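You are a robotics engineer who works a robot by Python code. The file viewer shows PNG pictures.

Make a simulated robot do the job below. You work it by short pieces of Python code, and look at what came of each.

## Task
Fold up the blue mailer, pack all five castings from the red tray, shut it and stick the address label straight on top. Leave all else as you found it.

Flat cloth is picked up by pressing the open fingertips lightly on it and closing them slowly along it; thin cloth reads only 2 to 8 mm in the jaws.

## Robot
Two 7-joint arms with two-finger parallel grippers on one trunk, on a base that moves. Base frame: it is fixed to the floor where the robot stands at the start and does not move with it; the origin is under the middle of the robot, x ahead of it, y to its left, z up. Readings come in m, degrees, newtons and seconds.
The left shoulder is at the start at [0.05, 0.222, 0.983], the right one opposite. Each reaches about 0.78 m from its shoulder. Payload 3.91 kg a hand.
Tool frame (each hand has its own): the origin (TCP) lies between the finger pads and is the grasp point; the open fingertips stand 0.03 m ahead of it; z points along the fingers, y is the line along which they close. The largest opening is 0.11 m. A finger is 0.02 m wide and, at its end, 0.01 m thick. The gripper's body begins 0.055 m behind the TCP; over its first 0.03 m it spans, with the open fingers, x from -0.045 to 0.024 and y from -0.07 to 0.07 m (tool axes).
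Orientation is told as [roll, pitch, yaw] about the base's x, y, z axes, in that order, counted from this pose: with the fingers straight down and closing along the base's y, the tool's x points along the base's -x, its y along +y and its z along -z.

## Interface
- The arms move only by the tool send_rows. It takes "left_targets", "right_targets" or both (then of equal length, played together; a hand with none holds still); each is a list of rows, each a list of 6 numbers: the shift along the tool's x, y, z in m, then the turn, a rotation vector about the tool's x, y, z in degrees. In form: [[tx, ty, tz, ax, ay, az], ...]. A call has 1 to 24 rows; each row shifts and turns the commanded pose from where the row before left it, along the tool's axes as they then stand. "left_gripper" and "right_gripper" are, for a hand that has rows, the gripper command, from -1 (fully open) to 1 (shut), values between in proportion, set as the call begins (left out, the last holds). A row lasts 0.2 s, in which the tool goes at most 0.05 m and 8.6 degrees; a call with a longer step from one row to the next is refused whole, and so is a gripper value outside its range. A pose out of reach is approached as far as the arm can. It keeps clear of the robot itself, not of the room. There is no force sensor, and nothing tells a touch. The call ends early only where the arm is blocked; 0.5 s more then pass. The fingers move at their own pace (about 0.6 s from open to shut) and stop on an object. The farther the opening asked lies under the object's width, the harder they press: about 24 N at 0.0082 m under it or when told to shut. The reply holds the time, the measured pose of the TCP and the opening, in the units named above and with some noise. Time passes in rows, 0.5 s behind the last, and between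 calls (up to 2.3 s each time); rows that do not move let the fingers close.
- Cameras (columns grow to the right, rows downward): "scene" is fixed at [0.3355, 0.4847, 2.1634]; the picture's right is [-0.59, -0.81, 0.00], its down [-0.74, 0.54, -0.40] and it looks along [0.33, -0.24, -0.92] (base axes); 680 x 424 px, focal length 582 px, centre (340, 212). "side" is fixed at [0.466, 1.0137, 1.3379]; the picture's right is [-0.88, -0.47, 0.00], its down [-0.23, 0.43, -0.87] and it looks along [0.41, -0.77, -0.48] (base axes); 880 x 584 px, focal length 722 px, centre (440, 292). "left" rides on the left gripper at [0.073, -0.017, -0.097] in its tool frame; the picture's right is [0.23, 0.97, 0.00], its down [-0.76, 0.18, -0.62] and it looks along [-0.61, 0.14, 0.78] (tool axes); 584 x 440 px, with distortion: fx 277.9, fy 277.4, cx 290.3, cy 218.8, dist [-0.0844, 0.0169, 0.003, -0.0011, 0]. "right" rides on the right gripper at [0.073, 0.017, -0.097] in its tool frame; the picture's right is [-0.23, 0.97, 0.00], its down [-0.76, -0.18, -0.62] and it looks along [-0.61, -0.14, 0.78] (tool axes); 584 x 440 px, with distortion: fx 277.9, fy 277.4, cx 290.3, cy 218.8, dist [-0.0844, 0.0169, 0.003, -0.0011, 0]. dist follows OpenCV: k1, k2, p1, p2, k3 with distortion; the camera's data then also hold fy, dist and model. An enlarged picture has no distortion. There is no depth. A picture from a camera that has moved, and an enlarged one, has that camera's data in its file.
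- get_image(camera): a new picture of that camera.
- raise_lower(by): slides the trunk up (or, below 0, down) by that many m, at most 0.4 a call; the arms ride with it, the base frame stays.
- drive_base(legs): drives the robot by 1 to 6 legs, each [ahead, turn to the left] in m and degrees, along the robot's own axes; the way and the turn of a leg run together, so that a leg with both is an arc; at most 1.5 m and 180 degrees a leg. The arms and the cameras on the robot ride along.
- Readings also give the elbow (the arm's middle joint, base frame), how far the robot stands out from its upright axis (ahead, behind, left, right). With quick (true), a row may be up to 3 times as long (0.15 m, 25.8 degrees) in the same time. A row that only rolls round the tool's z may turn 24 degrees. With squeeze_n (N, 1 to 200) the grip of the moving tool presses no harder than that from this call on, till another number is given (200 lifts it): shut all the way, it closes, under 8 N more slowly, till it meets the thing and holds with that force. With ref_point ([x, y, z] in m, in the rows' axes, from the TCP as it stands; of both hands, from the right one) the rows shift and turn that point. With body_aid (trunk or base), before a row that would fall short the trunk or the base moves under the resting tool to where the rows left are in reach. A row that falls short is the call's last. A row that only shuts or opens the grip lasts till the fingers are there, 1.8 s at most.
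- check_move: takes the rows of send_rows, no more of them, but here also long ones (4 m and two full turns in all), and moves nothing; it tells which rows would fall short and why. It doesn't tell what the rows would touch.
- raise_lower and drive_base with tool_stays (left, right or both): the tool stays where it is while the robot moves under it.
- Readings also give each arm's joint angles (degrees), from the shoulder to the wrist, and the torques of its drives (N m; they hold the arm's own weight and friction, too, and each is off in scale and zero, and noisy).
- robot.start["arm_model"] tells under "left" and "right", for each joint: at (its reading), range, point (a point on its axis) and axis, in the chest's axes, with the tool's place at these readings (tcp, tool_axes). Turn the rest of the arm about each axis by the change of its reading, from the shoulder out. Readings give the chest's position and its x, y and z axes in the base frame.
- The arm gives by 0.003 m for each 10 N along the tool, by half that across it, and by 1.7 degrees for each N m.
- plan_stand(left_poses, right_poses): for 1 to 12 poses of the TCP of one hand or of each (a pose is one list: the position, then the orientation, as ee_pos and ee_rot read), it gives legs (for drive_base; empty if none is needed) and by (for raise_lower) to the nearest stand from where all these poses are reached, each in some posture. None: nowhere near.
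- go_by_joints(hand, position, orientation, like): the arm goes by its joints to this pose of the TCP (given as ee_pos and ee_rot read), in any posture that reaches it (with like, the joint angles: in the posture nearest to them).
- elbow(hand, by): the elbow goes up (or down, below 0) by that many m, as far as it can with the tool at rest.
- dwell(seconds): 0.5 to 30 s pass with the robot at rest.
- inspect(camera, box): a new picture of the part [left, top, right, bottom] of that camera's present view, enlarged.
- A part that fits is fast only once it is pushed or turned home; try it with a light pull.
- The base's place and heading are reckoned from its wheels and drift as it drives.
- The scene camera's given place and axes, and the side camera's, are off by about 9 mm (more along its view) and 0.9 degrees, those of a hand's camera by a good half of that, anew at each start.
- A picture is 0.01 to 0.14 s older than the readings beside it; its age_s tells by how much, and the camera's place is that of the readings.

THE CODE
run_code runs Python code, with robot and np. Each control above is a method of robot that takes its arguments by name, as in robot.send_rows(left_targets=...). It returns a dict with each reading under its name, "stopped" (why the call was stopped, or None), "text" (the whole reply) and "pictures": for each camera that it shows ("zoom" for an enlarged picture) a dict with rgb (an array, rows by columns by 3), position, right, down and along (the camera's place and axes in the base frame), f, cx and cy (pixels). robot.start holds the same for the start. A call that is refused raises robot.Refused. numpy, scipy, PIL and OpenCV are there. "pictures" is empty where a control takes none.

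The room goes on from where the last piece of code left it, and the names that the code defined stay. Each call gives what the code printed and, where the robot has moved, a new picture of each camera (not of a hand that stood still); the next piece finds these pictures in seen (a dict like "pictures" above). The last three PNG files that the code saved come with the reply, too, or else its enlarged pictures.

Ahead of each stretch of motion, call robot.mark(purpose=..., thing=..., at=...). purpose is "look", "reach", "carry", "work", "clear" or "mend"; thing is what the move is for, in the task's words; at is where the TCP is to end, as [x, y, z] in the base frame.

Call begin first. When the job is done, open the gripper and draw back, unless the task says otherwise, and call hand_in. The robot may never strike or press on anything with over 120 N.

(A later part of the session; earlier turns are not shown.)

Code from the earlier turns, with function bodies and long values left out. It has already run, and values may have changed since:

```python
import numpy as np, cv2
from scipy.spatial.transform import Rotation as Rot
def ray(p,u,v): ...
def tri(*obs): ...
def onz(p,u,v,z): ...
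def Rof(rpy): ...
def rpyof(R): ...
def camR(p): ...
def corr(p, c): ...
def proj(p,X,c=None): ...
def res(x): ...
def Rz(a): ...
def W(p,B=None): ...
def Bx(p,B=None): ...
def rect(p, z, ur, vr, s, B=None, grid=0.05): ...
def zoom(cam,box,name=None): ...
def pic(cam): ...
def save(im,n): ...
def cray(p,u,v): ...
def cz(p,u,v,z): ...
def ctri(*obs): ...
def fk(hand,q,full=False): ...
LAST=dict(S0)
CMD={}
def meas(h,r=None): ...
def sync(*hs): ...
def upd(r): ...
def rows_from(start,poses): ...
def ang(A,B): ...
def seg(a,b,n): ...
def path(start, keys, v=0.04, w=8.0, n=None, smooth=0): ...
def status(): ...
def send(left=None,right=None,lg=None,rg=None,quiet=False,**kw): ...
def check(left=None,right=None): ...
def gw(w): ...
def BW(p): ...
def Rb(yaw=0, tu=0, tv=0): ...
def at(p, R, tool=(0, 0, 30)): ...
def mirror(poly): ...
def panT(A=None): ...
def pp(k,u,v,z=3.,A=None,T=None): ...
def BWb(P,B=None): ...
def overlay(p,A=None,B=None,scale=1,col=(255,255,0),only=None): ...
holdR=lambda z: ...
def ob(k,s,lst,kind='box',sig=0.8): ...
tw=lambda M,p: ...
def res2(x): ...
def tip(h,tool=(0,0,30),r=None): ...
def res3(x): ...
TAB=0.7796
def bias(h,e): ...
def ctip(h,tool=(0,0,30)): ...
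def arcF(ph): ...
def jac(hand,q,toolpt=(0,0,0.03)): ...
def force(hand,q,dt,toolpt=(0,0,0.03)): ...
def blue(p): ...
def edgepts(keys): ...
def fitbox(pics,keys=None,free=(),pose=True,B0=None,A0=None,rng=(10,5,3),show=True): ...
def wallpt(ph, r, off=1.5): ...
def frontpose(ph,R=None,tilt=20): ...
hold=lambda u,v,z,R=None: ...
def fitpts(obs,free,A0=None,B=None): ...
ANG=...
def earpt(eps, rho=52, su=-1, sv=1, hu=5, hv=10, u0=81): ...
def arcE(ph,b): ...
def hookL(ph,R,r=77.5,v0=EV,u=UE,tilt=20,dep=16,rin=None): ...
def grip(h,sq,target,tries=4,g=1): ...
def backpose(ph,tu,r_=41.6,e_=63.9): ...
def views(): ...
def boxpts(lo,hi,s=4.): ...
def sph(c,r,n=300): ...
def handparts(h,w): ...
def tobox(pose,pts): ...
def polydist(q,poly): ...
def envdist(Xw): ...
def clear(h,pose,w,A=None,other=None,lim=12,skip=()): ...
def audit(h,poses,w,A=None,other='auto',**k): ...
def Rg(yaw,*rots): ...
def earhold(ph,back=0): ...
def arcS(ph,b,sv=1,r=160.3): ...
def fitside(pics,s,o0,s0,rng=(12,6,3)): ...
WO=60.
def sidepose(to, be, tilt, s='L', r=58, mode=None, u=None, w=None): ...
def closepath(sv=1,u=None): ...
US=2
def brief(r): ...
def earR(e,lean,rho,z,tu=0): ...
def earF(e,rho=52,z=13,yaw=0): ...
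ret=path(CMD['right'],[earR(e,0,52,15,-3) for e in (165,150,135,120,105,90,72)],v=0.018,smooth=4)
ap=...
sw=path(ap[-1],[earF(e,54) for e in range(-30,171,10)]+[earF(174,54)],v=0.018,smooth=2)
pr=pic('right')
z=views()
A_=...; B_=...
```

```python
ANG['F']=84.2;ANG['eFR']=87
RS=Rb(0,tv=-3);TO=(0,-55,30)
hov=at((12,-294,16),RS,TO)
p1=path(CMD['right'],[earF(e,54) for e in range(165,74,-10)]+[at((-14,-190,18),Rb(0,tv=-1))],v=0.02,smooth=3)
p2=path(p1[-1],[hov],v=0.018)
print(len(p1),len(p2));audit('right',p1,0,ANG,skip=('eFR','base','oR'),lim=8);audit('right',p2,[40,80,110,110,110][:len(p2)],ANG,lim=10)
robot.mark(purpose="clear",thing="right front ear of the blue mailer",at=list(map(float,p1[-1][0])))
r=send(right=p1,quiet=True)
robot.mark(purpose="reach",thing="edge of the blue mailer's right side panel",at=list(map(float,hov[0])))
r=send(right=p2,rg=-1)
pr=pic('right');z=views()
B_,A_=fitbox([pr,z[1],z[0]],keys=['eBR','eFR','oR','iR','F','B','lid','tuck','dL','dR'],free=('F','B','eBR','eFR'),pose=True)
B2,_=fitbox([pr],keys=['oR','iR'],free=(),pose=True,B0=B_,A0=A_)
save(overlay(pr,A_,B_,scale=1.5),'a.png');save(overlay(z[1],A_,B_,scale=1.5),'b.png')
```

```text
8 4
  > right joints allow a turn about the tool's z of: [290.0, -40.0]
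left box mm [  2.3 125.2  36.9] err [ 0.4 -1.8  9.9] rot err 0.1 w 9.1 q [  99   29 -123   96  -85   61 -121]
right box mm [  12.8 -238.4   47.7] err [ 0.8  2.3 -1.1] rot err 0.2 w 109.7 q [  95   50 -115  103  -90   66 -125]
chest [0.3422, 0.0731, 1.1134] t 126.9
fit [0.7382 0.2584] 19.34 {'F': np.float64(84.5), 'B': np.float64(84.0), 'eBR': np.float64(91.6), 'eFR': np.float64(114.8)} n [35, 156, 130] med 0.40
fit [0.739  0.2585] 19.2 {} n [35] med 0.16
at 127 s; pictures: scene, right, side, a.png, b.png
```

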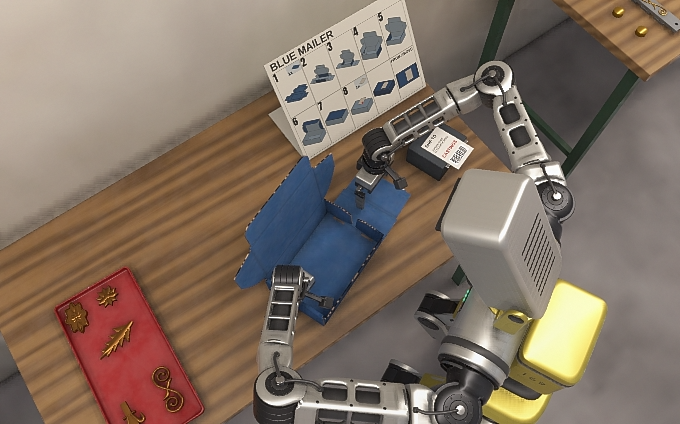

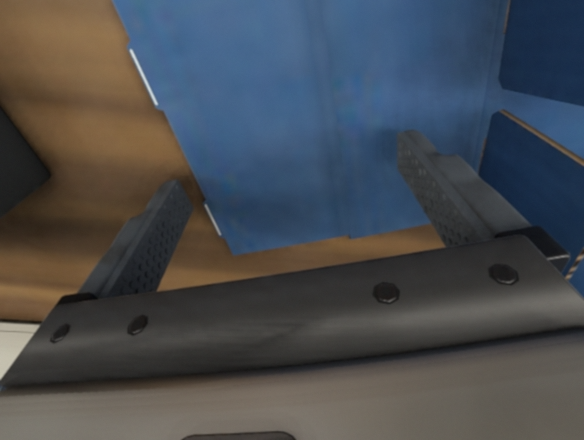

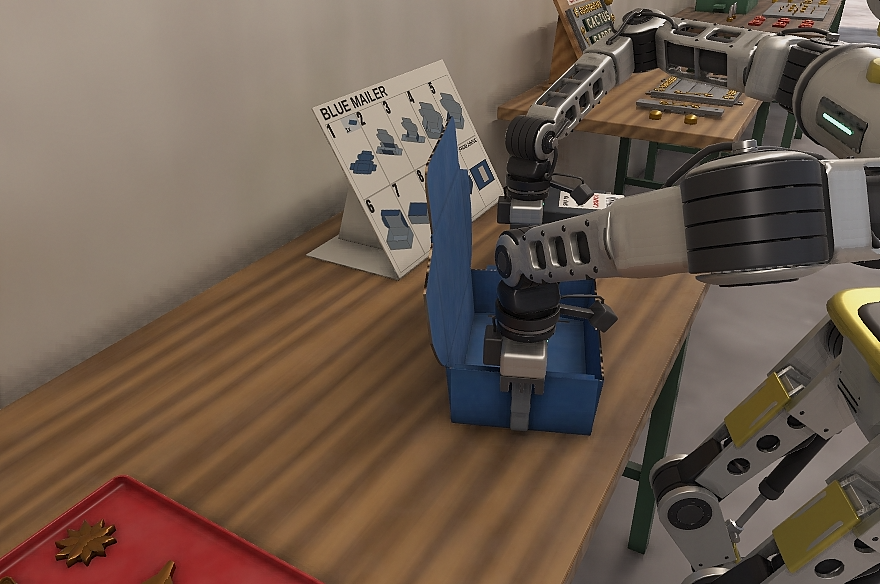

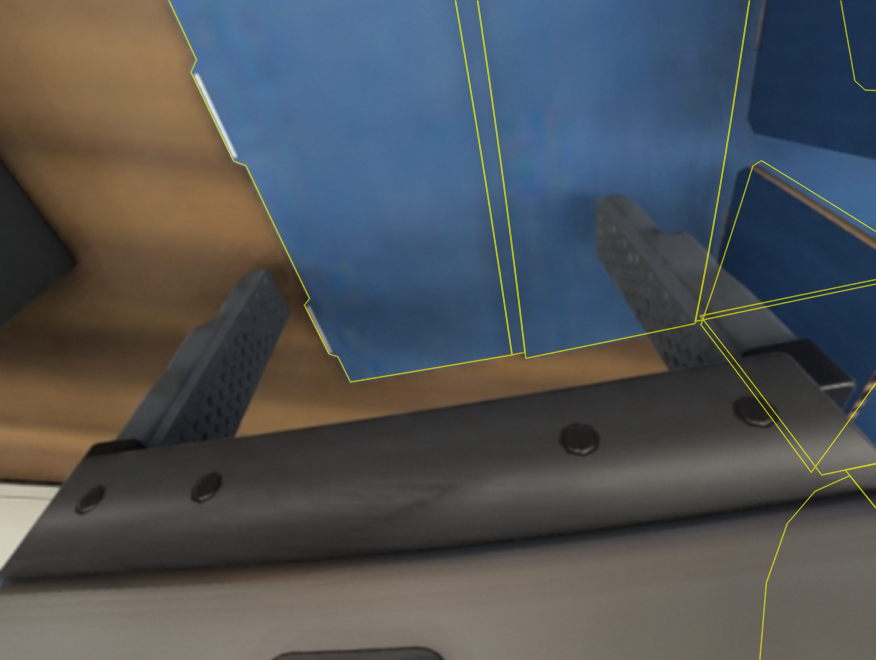

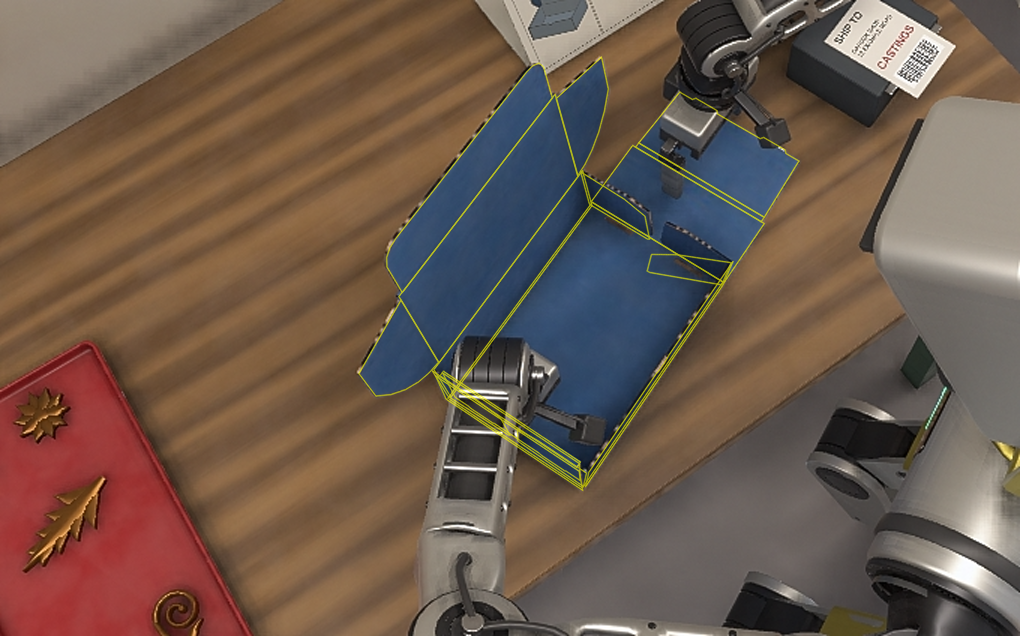

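```python
BOX=[np.array([0.7388,0.2585,0]),19.25];ANG.update(eBR=87.5,eFR=87,F=84.4,B=84)
RS=Rb(0,tv=-3)
P=at((12,-291.5,-0.3),RS,TO)
print(ctip('right',TO),tip('right',TO))
robot.mark(purpose="reach",thing="edge of the blue mailer's right side panel",at=list(map(float,P[0])))
r=send(right=path(CMD['right'],[at((12,-292,6),RS,TO),P],n=2),quiet=True)
print(tip('right',TO))
robot.mark(purpose="work",thing="lift the blue mailer's right side panel by its edge",at=list(map(float,arcS(32,2.3,-1)[0])))
r=send(right=[P],rg=1,squeeze_n=3)
w=LAST['right_width']*1000;print(w,tip('right',(0,-w/2,30)))
zoom('right',[60,60,330,300],'a.png');
```

```text
[  15.2782 -293.9114   16.    ] [  16.1289 -291.5915   14.7696]
[  12.1684 -290.3391    0.5626]
  > right joints allow a turn about the tool's z of: [290.0, -50.0]
left box mm [  0.7 125.1  36.9] err [ 0.6 -1.9  9.9] rot err 0.2 w 9.1 q [  99   29 -123   96  -85   61 -121]
right box mm [  11.8 -238.8   32.9] err [-0.2 -0.7  0.4] rot err 0.8 w 102.3 q [  93   50 -116  103  -92   65 -122]
chest [0.3421, 0.0729, 1.1134] t 132.8
102.3 [  11.9135 -288.8099    0.9586]
at 133 s; pictures: scene, right, side, a.png
```

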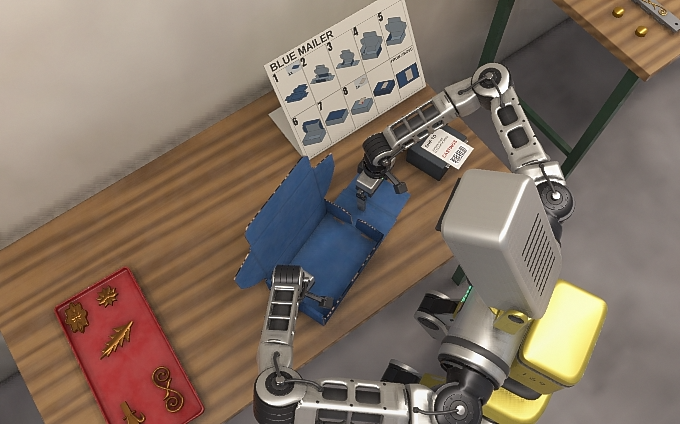

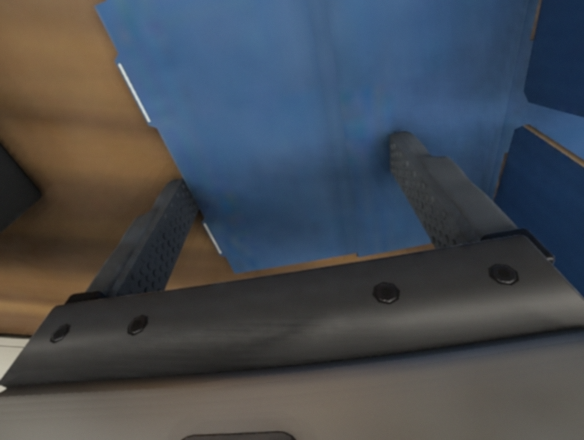

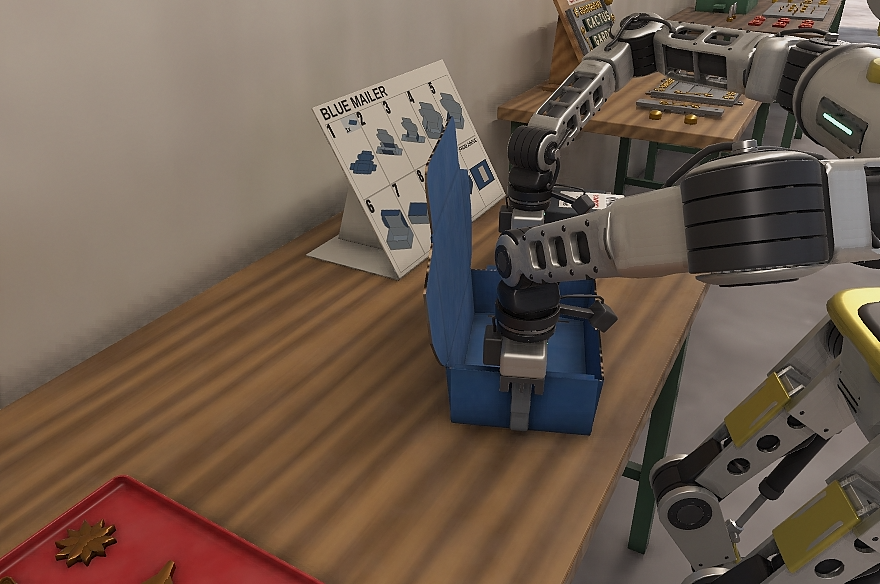

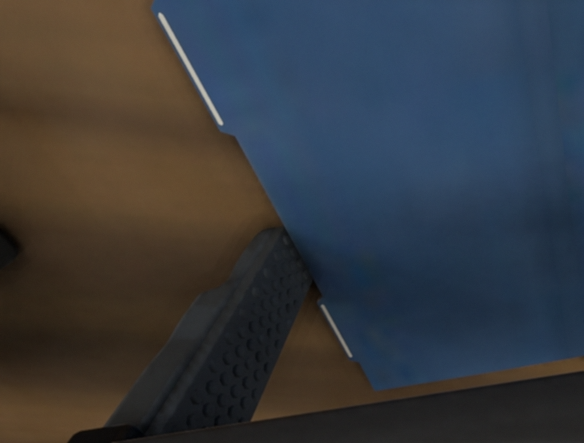

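```python
lift=[arcS(a,b,-1) for a,b in zip((1,3.5,8,14,20,26,32),np.linspace(0.3,2.3,7))]
audit('right',lift,102,ANG,skip=('oR','sR','iR'),lim=8)
r=send(right=lift)
w=LAST['right_width']*1000;print(w,tip('right',(0,-w/2,30)))
z=views();pr=pic('right')
save(z[1]['rgb'],'b.png')
```

```text
right 0 f-/table:2
  > right joints allow a turn about the tool's z of: [300.0, -50.0]
left box mm [  0.7 125.2  37. ] err [ 0.7 -1.8 10. ] rot err 0.2 w 9.1 q [  99   29 -123   97  -84   61 -121]
right box mm [  11.8 -211.   115.7] err [-0.2  0.5 -1.8] rot err 0.2 w 85.4 q [ 104   48 -112  107  -83   74 -120]
chest [0.3431, 0.0739, 1.1089] t 137.7
85.4 [  11.7073 -252.0017   83.4348]
at 139 s; pictures: scene, right, side, b.png
```

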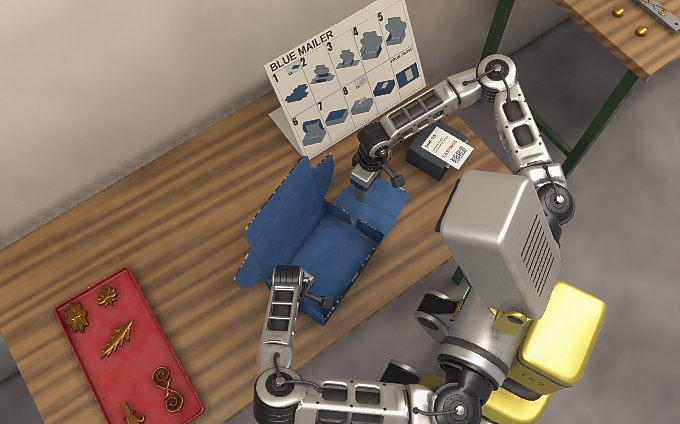

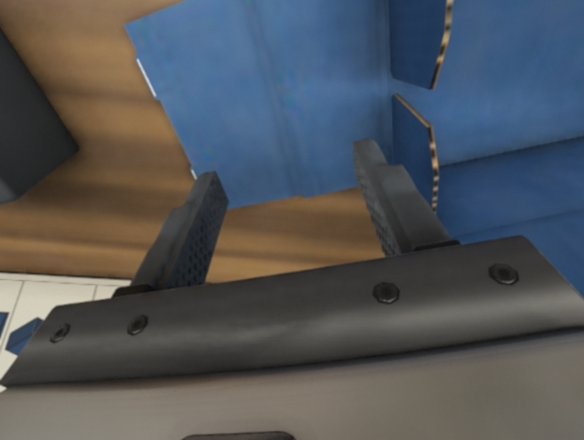

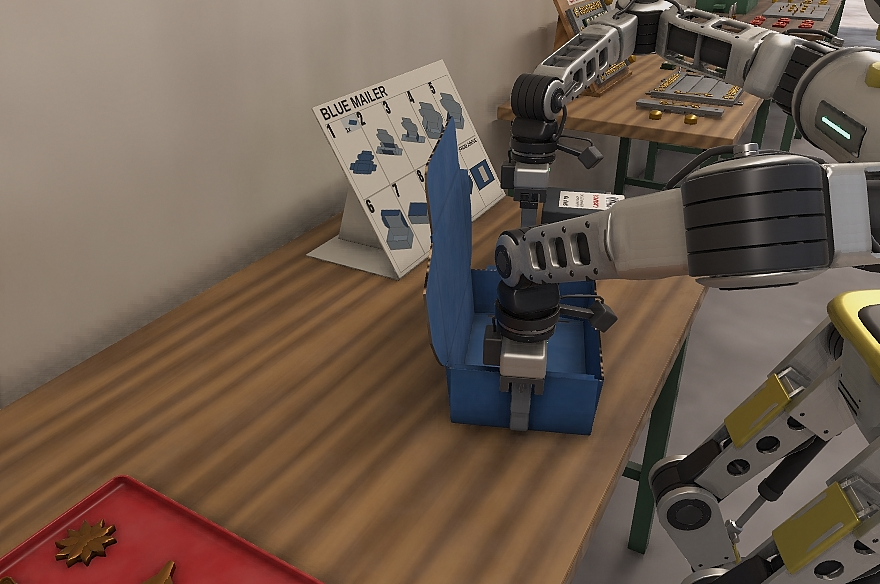

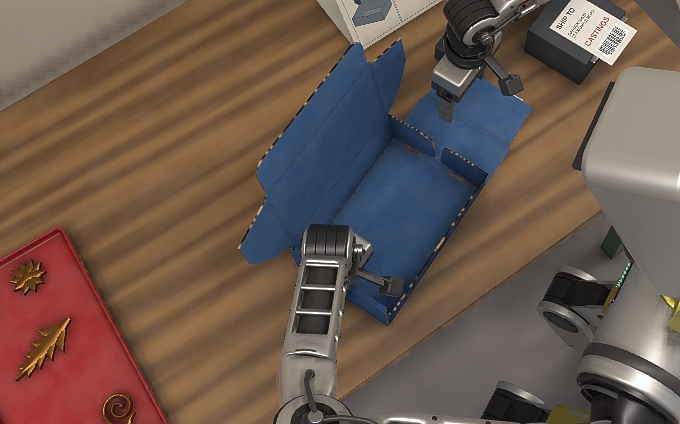

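```python
for a0,b0 in((0,0),(2,10),(2,20)):
    B_,A_=fitbox([pr,z[1]],keys=['oR','iR'],free=('oR','iR'),pose=False,A0=dict(ANG,oR=a0,iR=b0))
    print(pp('iR',2,-287.6,0,A_))
save(overlay(pr,A_,scale=1.5,only=['oR','sR','iR']),'a.png');save(overlay(z[1],A_,scale=1.5,only=['oR','sR','iR']),'b.png')
```

```text
fit [0.7388 0.2585] 19.25 {'oR': np.float64(-0.1), 'iR': np.float64(-0.9)} n [32, 35] med 0.25
[   2.     -287.5636   -1.3792]
fit [0.7388 0.2585] 19.25 {'oR': np.float64(-0.1), 'iR': np.float64(-0.9)} n [32, 35] med 0.25
[   2.     -287.5636   -1.3792]
fit [0.7388 0.2585] 19.25 {'oR': np.float64(-0.1), 'iR': np.float64(-0.9)} n [32, 35] med 0.25
[   2.     -287.5636   -1.3792]
at 139 s; pictures: a.png, b.png
```

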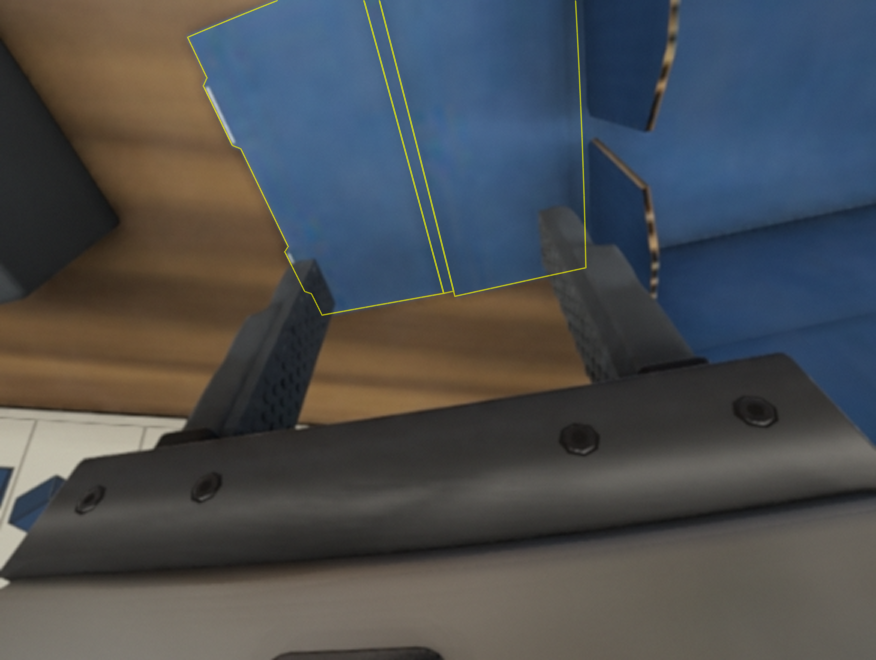

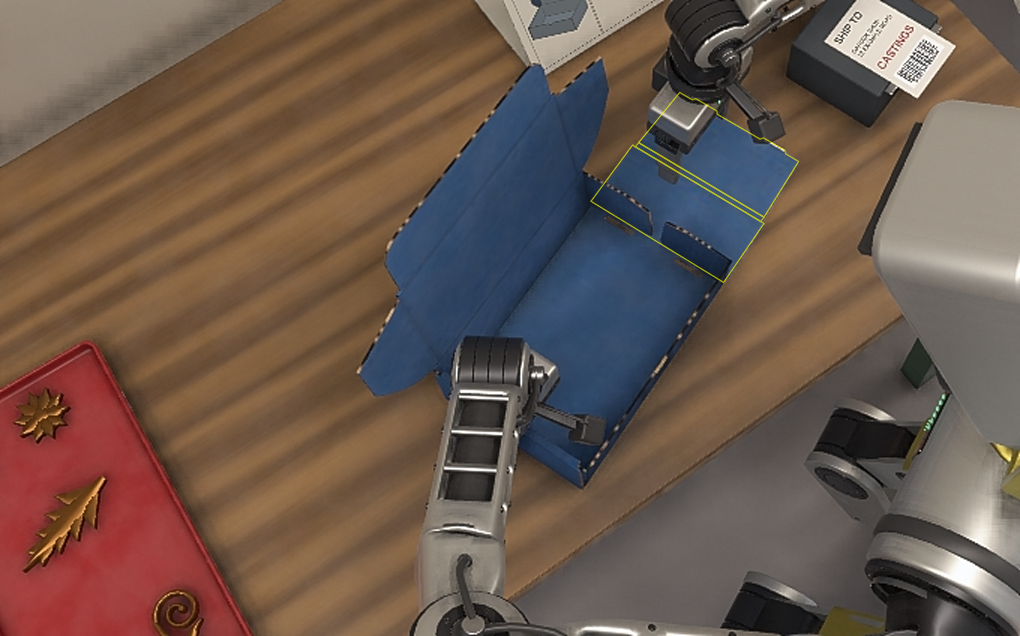

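```python
L0=CMD['left']
def rollL(a):
    Rr=Rz(BOX[1])@Rot.from_euler('x',-a,degrees=True).as_matrix()@Rz(-BOX[1]);c=BW((0,128.8,0))
    return (c+Rr@(L0[0]-c),Rr@L0[1])
RS=Rb(0,tv=-10)
P=at((12,-294,4),RS,TO)
pr_=path(CMD['right'],[at((12,-298,45),Rb(0,tv=-8),TO),at((12,-296,18),RS,TO),P],v=0.022,smooth=6)
pl_=[rollL(a) for a in np.linspace(0,2.5,len(pr_)+1)[1:]]
print(len(pr_));audit('right',pr_,110,ANG,lim=10)
robot.mark(purpose="mend",thing="edge of the blue mailer's right side panel, which slipped off the pad",at=list(map(float,P[0])))
r=send(left=pl_,right=pr_,rg=-1,squeeze_n=200)
print(tip('right',TO))
pr=pic('right');z=views()
B_,A_=fitbox([pr,z[1]],keys=['oR','iR'],free=('oR',),pose=False,A0=dict(ANG,oR=4));print(pp('iR',2,-287.6,0,A_))
save(overlay(pr,A_,scale=1.5,only=['oR','sR','iR']),'a.png');save(z[0]['rgb'],'b.png')
```

```text
5
  right 4 f-/iR:6 f-/table:2
  > left joints allow a turn about the tool's z of: [50.0, -300.0] | right joints allow a turn about the tool's z of: [300.0, -40.0]
left box mm [  0.8 126.1  36.6] err [ 0.8 -2.   9.5] rot err 0.8 w 9.1 q [  99   31 -122   97  -84   60 -122]
right box mm [  13.4 -246.1   41.6] err [ 1.4 -1.  -1.5] rot err 0.2 w 109.7 q [  93   55 -114  103  -87   62 -130]
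chest [0.3431, 0.0738, 1.1089] t 141.0
[  13.598  -295.1059    2.5909]
fit [0.7388 0.2585] 19.25 {'oR': np.float64(4.7)} n [23, 41] med 0.54
[   2.     -287.1911   13.0401]
at 141 s; pictures: scene, right, side, a.png, b.png
```

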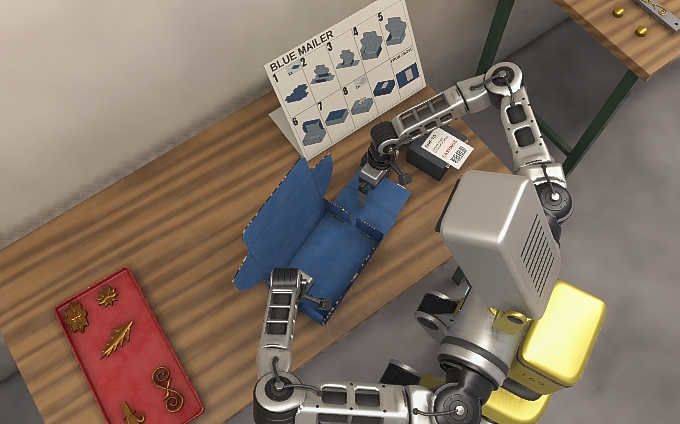

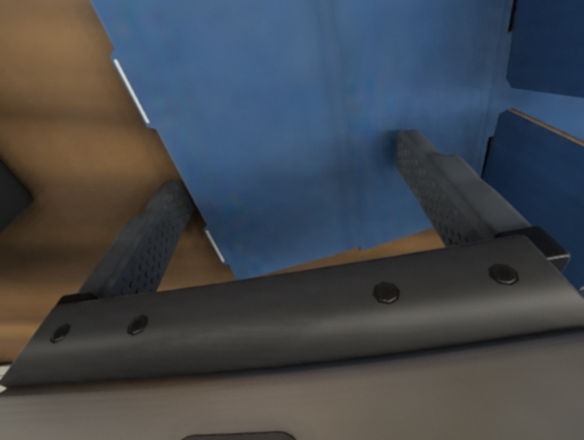

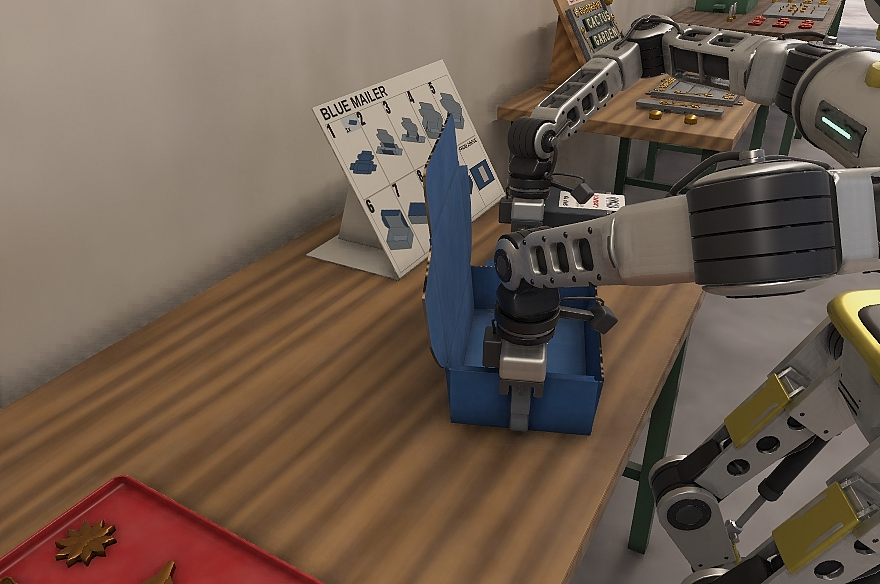

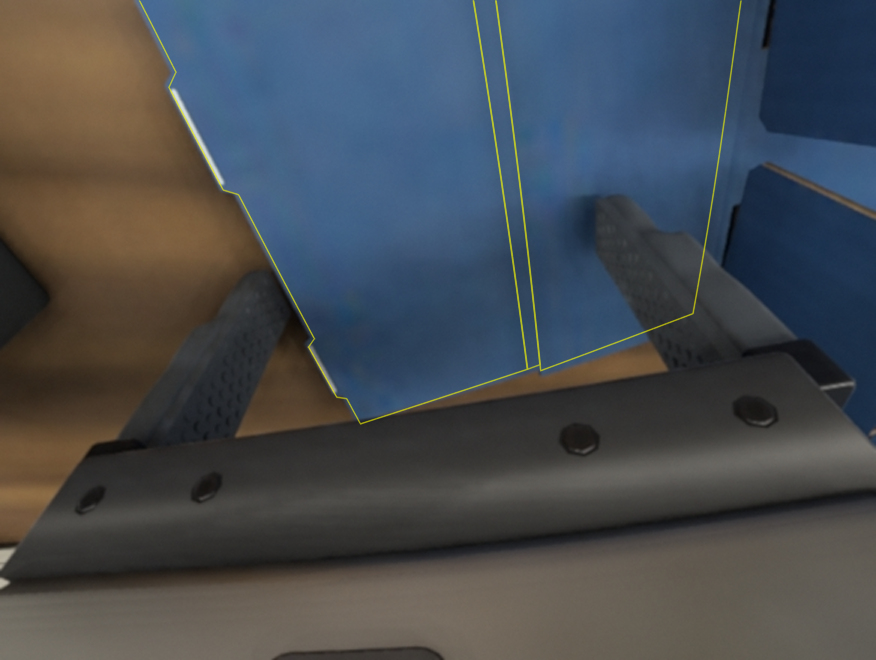

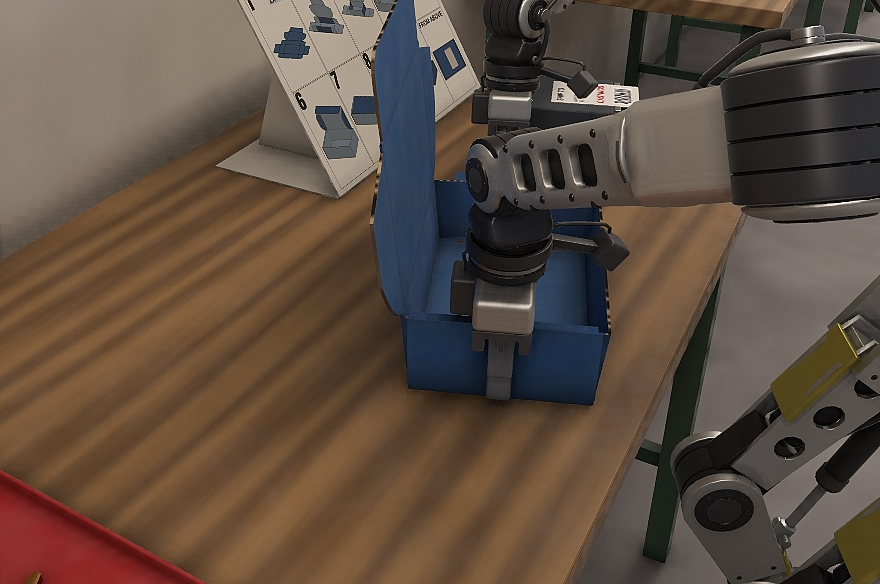

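```python
P=at((12,-286.5,4),RS,TO)
r=send(right=[P],rg=1,squeeze_n=4,quiet=True)
w=LAST['right_width']*1000;print(w,tip('right',(0,-w/2,30)))
d0=arcS(4.5,0,-1)[0]-P[0]
lift=[(arcS(a,b,-1)[0]-d0,P[1]) for a,b in zip((6,9.5,14,19,24,29,33),np.linspace(0.5,3,7))]
pl_=[rollL(a) for a in (2.5,2,1.4,0.8,0.3,0,0)]
audit('right',lift,102,ANG,skip=('oR','sR','iR'),lim=8)
robot.mark(purpose="work",thing="lift the blue mailer's right side panel by its edge",at=list(map(float,lift[-1][0])))
r=send(left=pl_,right=lift)
w=LAST['right_width']*1000;print(w,tip('right',(0,-w/2,30)))
z=views();pr=pic('right')
save(z[1]['rgb'],'b.png');save(z[0]['rgb'],'a.png')
```

```text
102.2 [  11.8956 -287.5797    5.1401]
  right 0 f-/table:7
  > left joints allow a turn about the tool's z of: [50.0, -300.0] | right joints allow a turn about the tool's z of: [300.0, -40.0]
left box mm [  1.4 124.4  36.4] err [ 1.4 -2.5  9.4] rot err 0.4 w 9.1 q [  99   29 -123   96  -85   61 -120]
right box mm [  10.9 -210.2  118.1] err [-1.1 -1.   0.3] rot err 0.6 w 86.0 q [ 100   53 -108  107  -82   70 -123]
chest [0.3428, 0.0731, 1.1136] t 144.7
86.0 [  10.825  -247.6109   81.4146]
at 146 s; pictures: scene, right, side, b.png, a.png
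```

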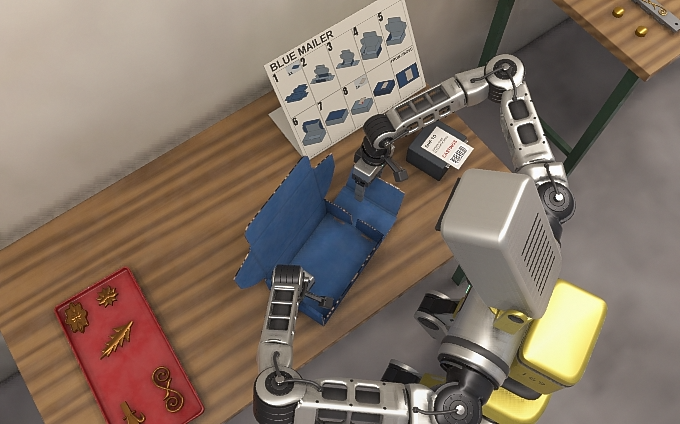

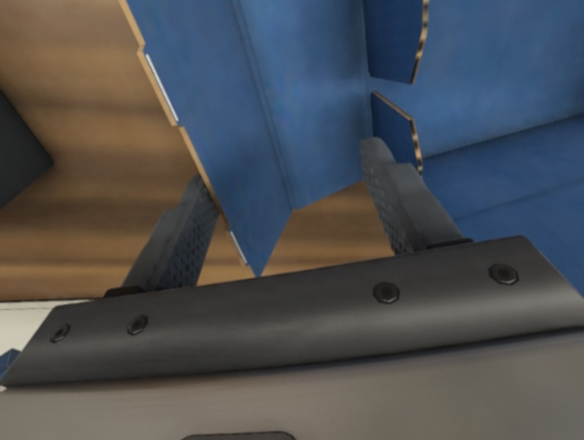

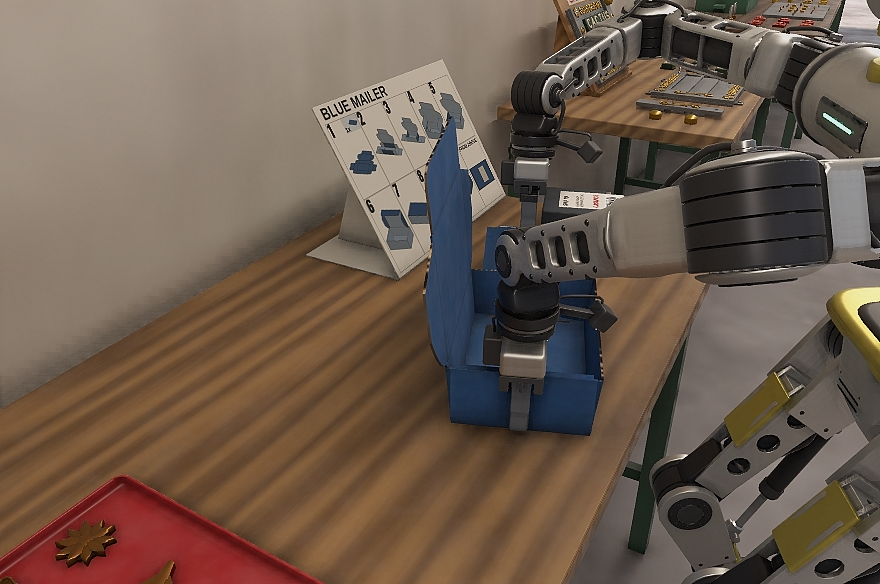

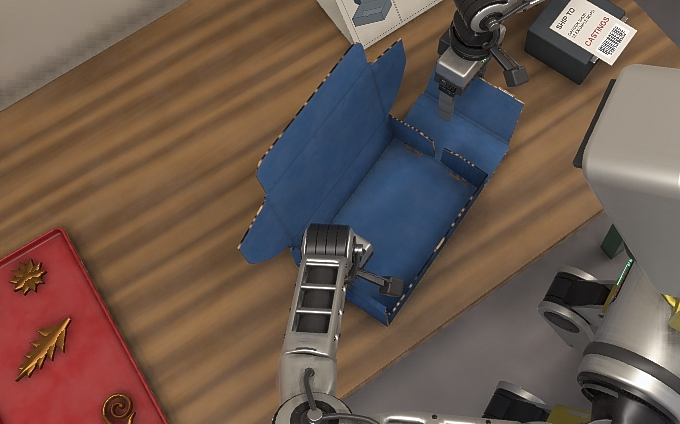

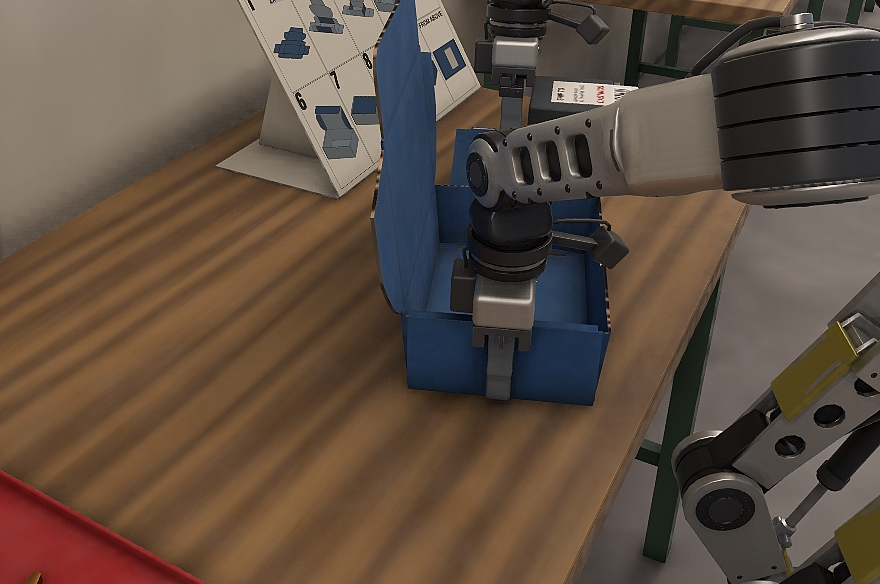

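```python
print(US,WO)
A_=fitside([pr,z[1]],'R',10,50);print(pp('iR',2,-287.6,0,A_),A_['oR'],A_['sR'],A_['iR'])
save(overlay(pr,A_,scale=1.5,only=['oR','sR','iR']),'a.png')
keys=[(2,22,10,58,14),(5,32,12,58,15),(11,42,14,58,17),(20,49,15,58,19),(33,50,15),(47,48,14),(60,47,12),(74,47,9,60),(86,51,6,60),(91,63,3,60),(91,78,0,60),(90,92,0,60),(90,106,0,60),(90,118,0,60)]
ps_=[sidepose(k[0],k[1],k[2],'R',*k[3:]) for k in keys]
As=[dict(ANG,oR=k[0],sR=k[1]/2,iR=k[1]/2) for k in keys]
for p in ps_: print(((Bx(p[0])-[0,0,TAB])*1000).round(0),end=' ')
print();audit('right',ps_,60,As,lim=12)
```

```text
2 60.0
fit [0.7388 0.2585] 19.25 {'oR': np.float64(14.0), 'iR': np.float64(22.1)} n [37, 38] med 0.72
[   2.     -246.0754   89.8775] 14.037901069398933 25.0 22.135613141734012
[   2. -324.   44.] [   2. -315.   61.] [   2. -298.   82.] [   2. -276.  103.] [   2. -251.  122.] [   2. -226.  139.] [   2. -198.  150.] [   2. -164.  156.] [   2. -133.  151.] [   2. -114.  139.] [   2. -106.  127.] [   2. -106.  114.] [   2. -107.  102.] [   2. -110.   93.] 
  right 0 f+/iR:0 f-/disp:0 f-/table:7 body/disp:11
  right 1 f+/iR:0 f-/disp:6
  right 2 f+/iR:0
  right 3 f+/iR:0
  right 4 f+/iR:0
  right 5 f+/iR:0
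  right 6 f+/iR:0
  right 7 f+/iR:0
  right 8 f+/iR:0
  right 9 f+/iR:0
  right 10 f+/iR:0
  right 11 f+/iR:0 f-/oR:8 f-/sR:8
  right 12 f+/iR:0 f-/eBR:8 f-/eFR:8 f-/oR:8 f-/sR:9
  right 13 f+/iR:0 f-/eBR:11 f-/eFR:10 f-/oR:11 f-/sR:12
at 146 s; pictures: a.png
```

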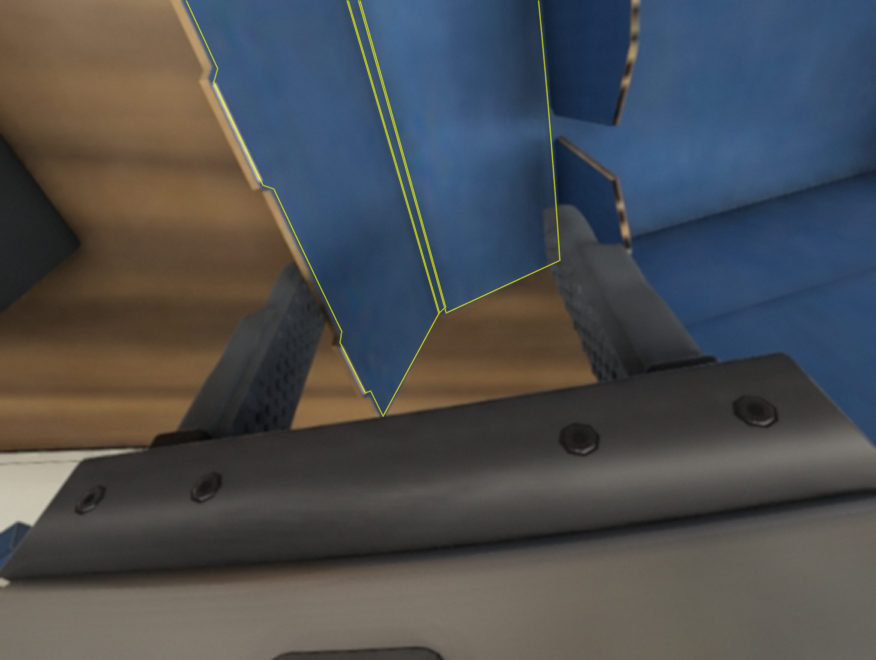

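```python
tcp=lambda p:((Bx(p[0])-[0,0,TAB])*1000).round(1)
out=path(CMD['right'],[at((6,-245,122),RS,(0,0,0)),at((2,-290,122),RS,(0,0,0))],v=0.022,smooth=4)
audit('right',out,80,dict(ANG,oR=4,sR=11,iR=11),lim=12)
robot.mark(purpose="reach",thing="outside of the blue mailer's right side panel",at=list(map(float,out[-1][0])))
r=send(right=out)
z=views();pr=pic('right')
A_=fitside([pr,z[1]],'R',4,22);print(pp('iR',2,-287.6,0,A_),A_['oR'],A_['sR'],A_['iR'])
save(overlay(pr,A_,scale=1.5,only=['oR','sR','iR']),'a.png');save(overlay(z[1],A_,scale=1.5,only=['oR','sR','iR']),'b.png')
```

```text
> right joints allow a turn about the tool's z of: [310.0, -30.0]
left box mm [  1.4 124.4  36.4] err [ 1.4 -2.5  9.4] rot err 0.4 w 9.1 q [  99   29 -123   97  -85   61 -120]
right box mm [   2.7 -289.6  122. ] err [0.7 0.4 0. ] rot err 0.1 w 43.0 q [ 103   66 -110  108  -80   73 -136]
chest [0.3422, 0.0734, 1.1116] t 147.8
fit [0.7388 0.2585] 19.25 {'oR': np.float64(-0.9), 'iR': np.float64(4.3)} n [32, 48] med 0.76
[   2.     -285.4752   18.7739] -0.883212345216275 11.0 4.349402546560776
at 149 s; pictures: scene, right, side, a.png, b.png
```

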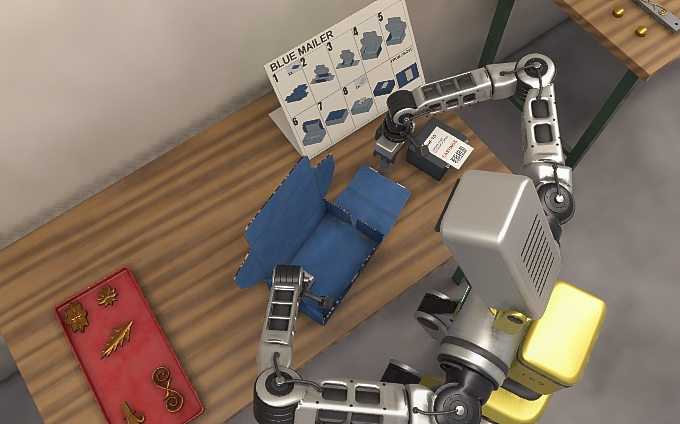

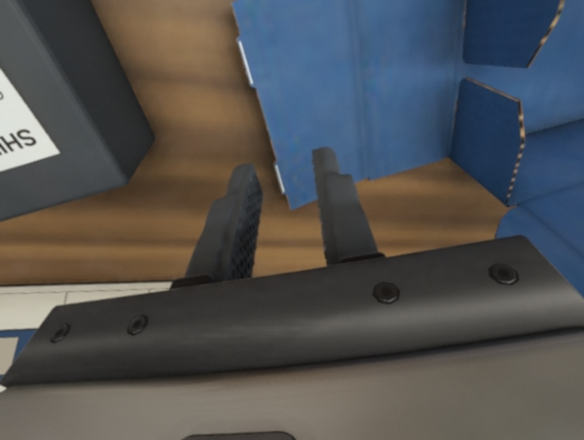

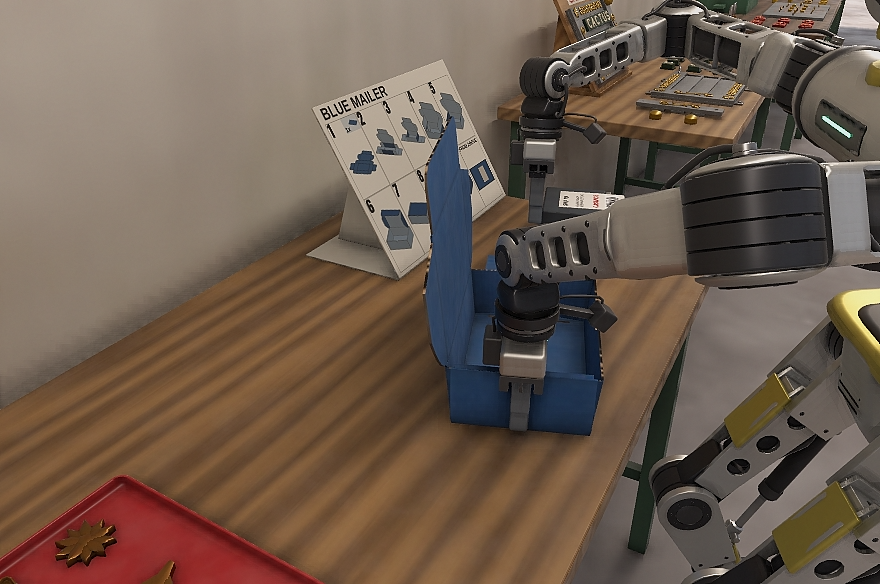

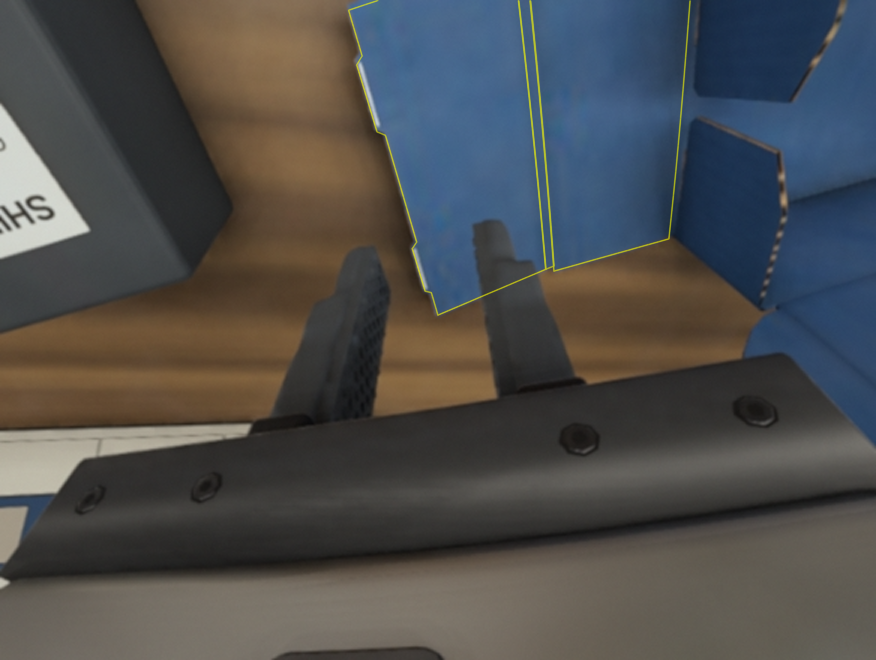

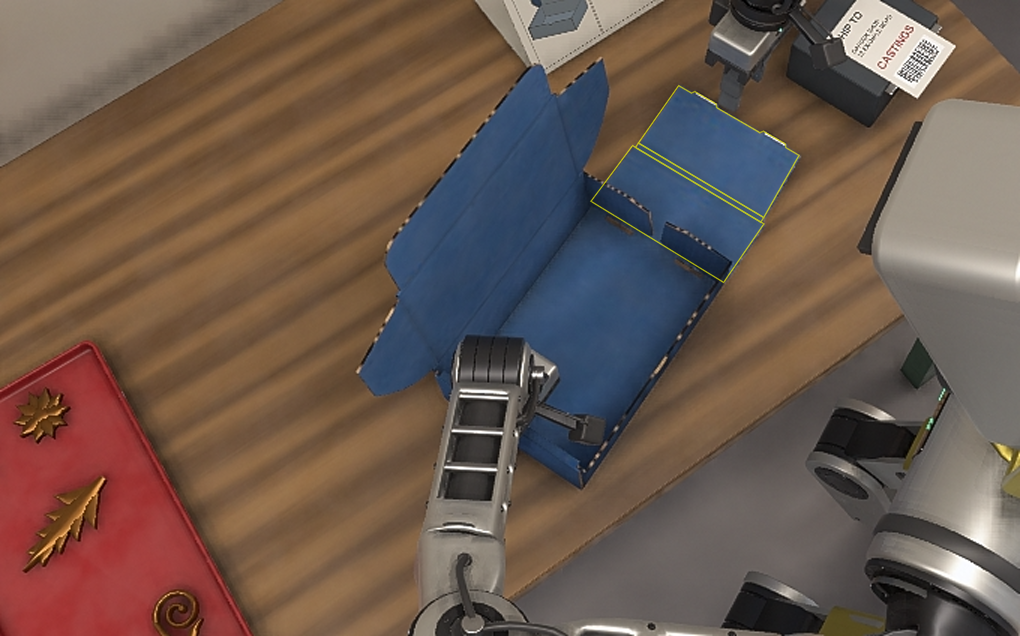

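```python
ANG.update(oR=0,sR=7.5,iR=7.5)
R12=Rb(0,tv=-12);TB=(0,10,30)
ap=path(CMD['right'],[at((2,-296,50),R12,TB),at((2,-294,16),R12,TB),at((2,-290,8),R12,TB)],v=0.022,smooth=4)
k1=[(0,16,12,58,13),(1,24,12,58,16),(5,33,13,58,17),(11,43,14,58,18),(20,49,15,58,19),(33,50,15,58,19),(47,48,14,58,None)]
ps1=[sidepose(k[0],k[1],k[2],'R',k[3],k[4],w=0.01) for k in k1]
print([tcp(p)[1:] for p in ap]);print([tcp(p)[1:] for p in ps1])
audit('right',ap,0,ANG,lim=10);audit('right',ps1,0,[dict(ANG,oR=k[0],sR=k[1]/2,iR=k[1]/2) for k in k1],lim=10)
push=[ps1[0]]+path(ps1[0],ps1[1:],v=0.019)
print(len(ap),len(push))
```

```text
[array([-298.2,  105.3]), array([-306.4,   88.7]), array([-311.6,   71.4]), array([-310.6,   52.9]), array([-306. ,   35.3])]
[array([-298.3,   36.3]), array([-293.7,   46.4]), array([-284.5,   66.3]), array([-267.9,   89.2]), array([-246.5,  110.7]), array([-222.1,  130.2]), array([-196.6,  146.3])]
  right 3 body/disp:17
  right 4 f+/iR:7 f+/table:6 f-/table:4 body/disp:0
  right 0 f+/iR:1 f+/table:7 f-/table:5 body/disp:4
  right 1 f+/iR:0 body/disp:14
  right 2 f+/iR:0
  right 3 f+/iR:0
  right 4 f+/iR:0
  right 5 f+/iR:0 f-/iR:10
  right 6 f+/iR:0 f-/iR:9
5 10
at 149 s; pictures: none, as the robot has not moved
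```

```python
R2=Rb(0,tv=-2)
ap=path(CMD['right'],[at((8,-294,50),Rb(0,tv=-4),TB),at((10,-292,16),R2,TB),at((10,-289.5,8),R2,TB)],v=0.022,smooth=4)
k1=[(0,16,2,58,13,10),(1,24,5,58,16,9),(5,33,9,58,17,7),(11,43,13,58,18,5),(20,49,15,58,19,3),(33,50,15,58,19,2),(47,48,14,58,None,2)]
ps1=[sidepose(k[0],k[1],k[2],'R',k[3],k[4],u=k[5],w=0.01) for k in k1]
print([tcp(p)[1:] for p in ap]);print([tcp(p)[1:] for p in ps1])
audit('right',ap,0,ANG,lim=12);audit('right',ps1,0,[dict(ANG,oR=k[0],sR=k[1]/2,iR=k[1]/2) for k in k1],lim=12)
push=[ps1[0]]+path(ps1[0],ps1[1:],v=0.019)
print(len(ap),len(push))
# dispenser's near top corner, from the hand camera and the scene view
print(cz(pr,189/1.5,275/1.5,TAB+0.073) if False else '')
```

```text
[array([-296.2,  105.6]), array([-302.3,   89.2]), array([-305.4,   72.4]), array([-303.9,   54.8]), array([-300.5,   37.6])]
[array([-295.6,   38.4]), array([-292.2,   47.9]), array([-283.7,   67.2]), array([-267.7,   89.5]), array([-246.5,  110.7]), array([-222.1,  130.2]), array([-196.6,  146.3])]
  right 3 f+/iR:8
  right 4 f+/iR:5 f+/table:8 f-/table:7 body/disp:16
  right 0 f+/iR:0 f+/table:8 f-/iR:10 f-/table:8 body/disp:20
  right 1 f+/iR:0 f-/iR:10
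  right 2 f+/iR:0 f-/iR:10
  right 3 f+/iR:0 f-/iR:10
  right 4 f+/iR:0 f-/iR:10
  right 5 f+/iR:0 f-/iR:10
  right 6 f+/iR:0 f-/iR:9
5 9

at 149 s; pictures: none, as the robot has not moved
```

```python
cb=(Bx(cz(pr,232/1.5,207/1.5,TAB))-[0,0,TAB])*1000;print('dispenser foot corner',cb)
assert cb[1]<-364
robot.mark(purpose="reach",thing="outside of the blue mailer's right side panel",at=list(map(float,ap[-1][0])))
r=send(right=ap,rg=1,squeeze_n=200,quiet=True);print(LAST['right_width'],tip('right',TB))
robot.mark(purpose="work",thing="raise the blue mailer's right side wall",at=list(map(float,push[-1][0])))
r=send(right=push)
z=views();pr=pic('right')
A_=fitside([pr,z[1]],'R',47,48);print(pp('iR',2,-287.6,0,A_),A_['oR'],A_['sR'],A_['iR'])
save(overlay(pr,A_,scale=1.5,only=['oR','sR','iR']),'a.png');save(overlay(z[1],A_,scale=1.5,only=['oR','sR','iR']),'b.png')
```

```text
dispenser foot corner [ -11.7051 -369.6157    0.    ]
0.0003 [   7.0482 -288.6011    7.9866]
  > right joints allow a turn about the tool's z of: [300.0, -50.0]
left box mm [  1.5 124.3  36.4] err [ 1.4 -2.7  9.4] rot err 0.5 w 9.1 q [ 100   29 -122   97  -85   62 -121]
right box mm [   1.9 -194.3  145.2] err [-0.1  2.3 -1.1] rot err 0.4 w 0.3 q [ 104   54 -108  110  -77   69 -122]
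chest [0.3426, 0.0737, 1.1068] t 153.4
fit [0.7388 0.2585] 19.25 {'oR': np.float64(40.3), 'iR': np.float64(40.5)} n [16, 32] med 0.30
[   2.     -172.1196  131.2452] 40.260568504188676 24.0 40.52512851165472
at 153 s; pictures: scene, right, side, a.png, b.png
```

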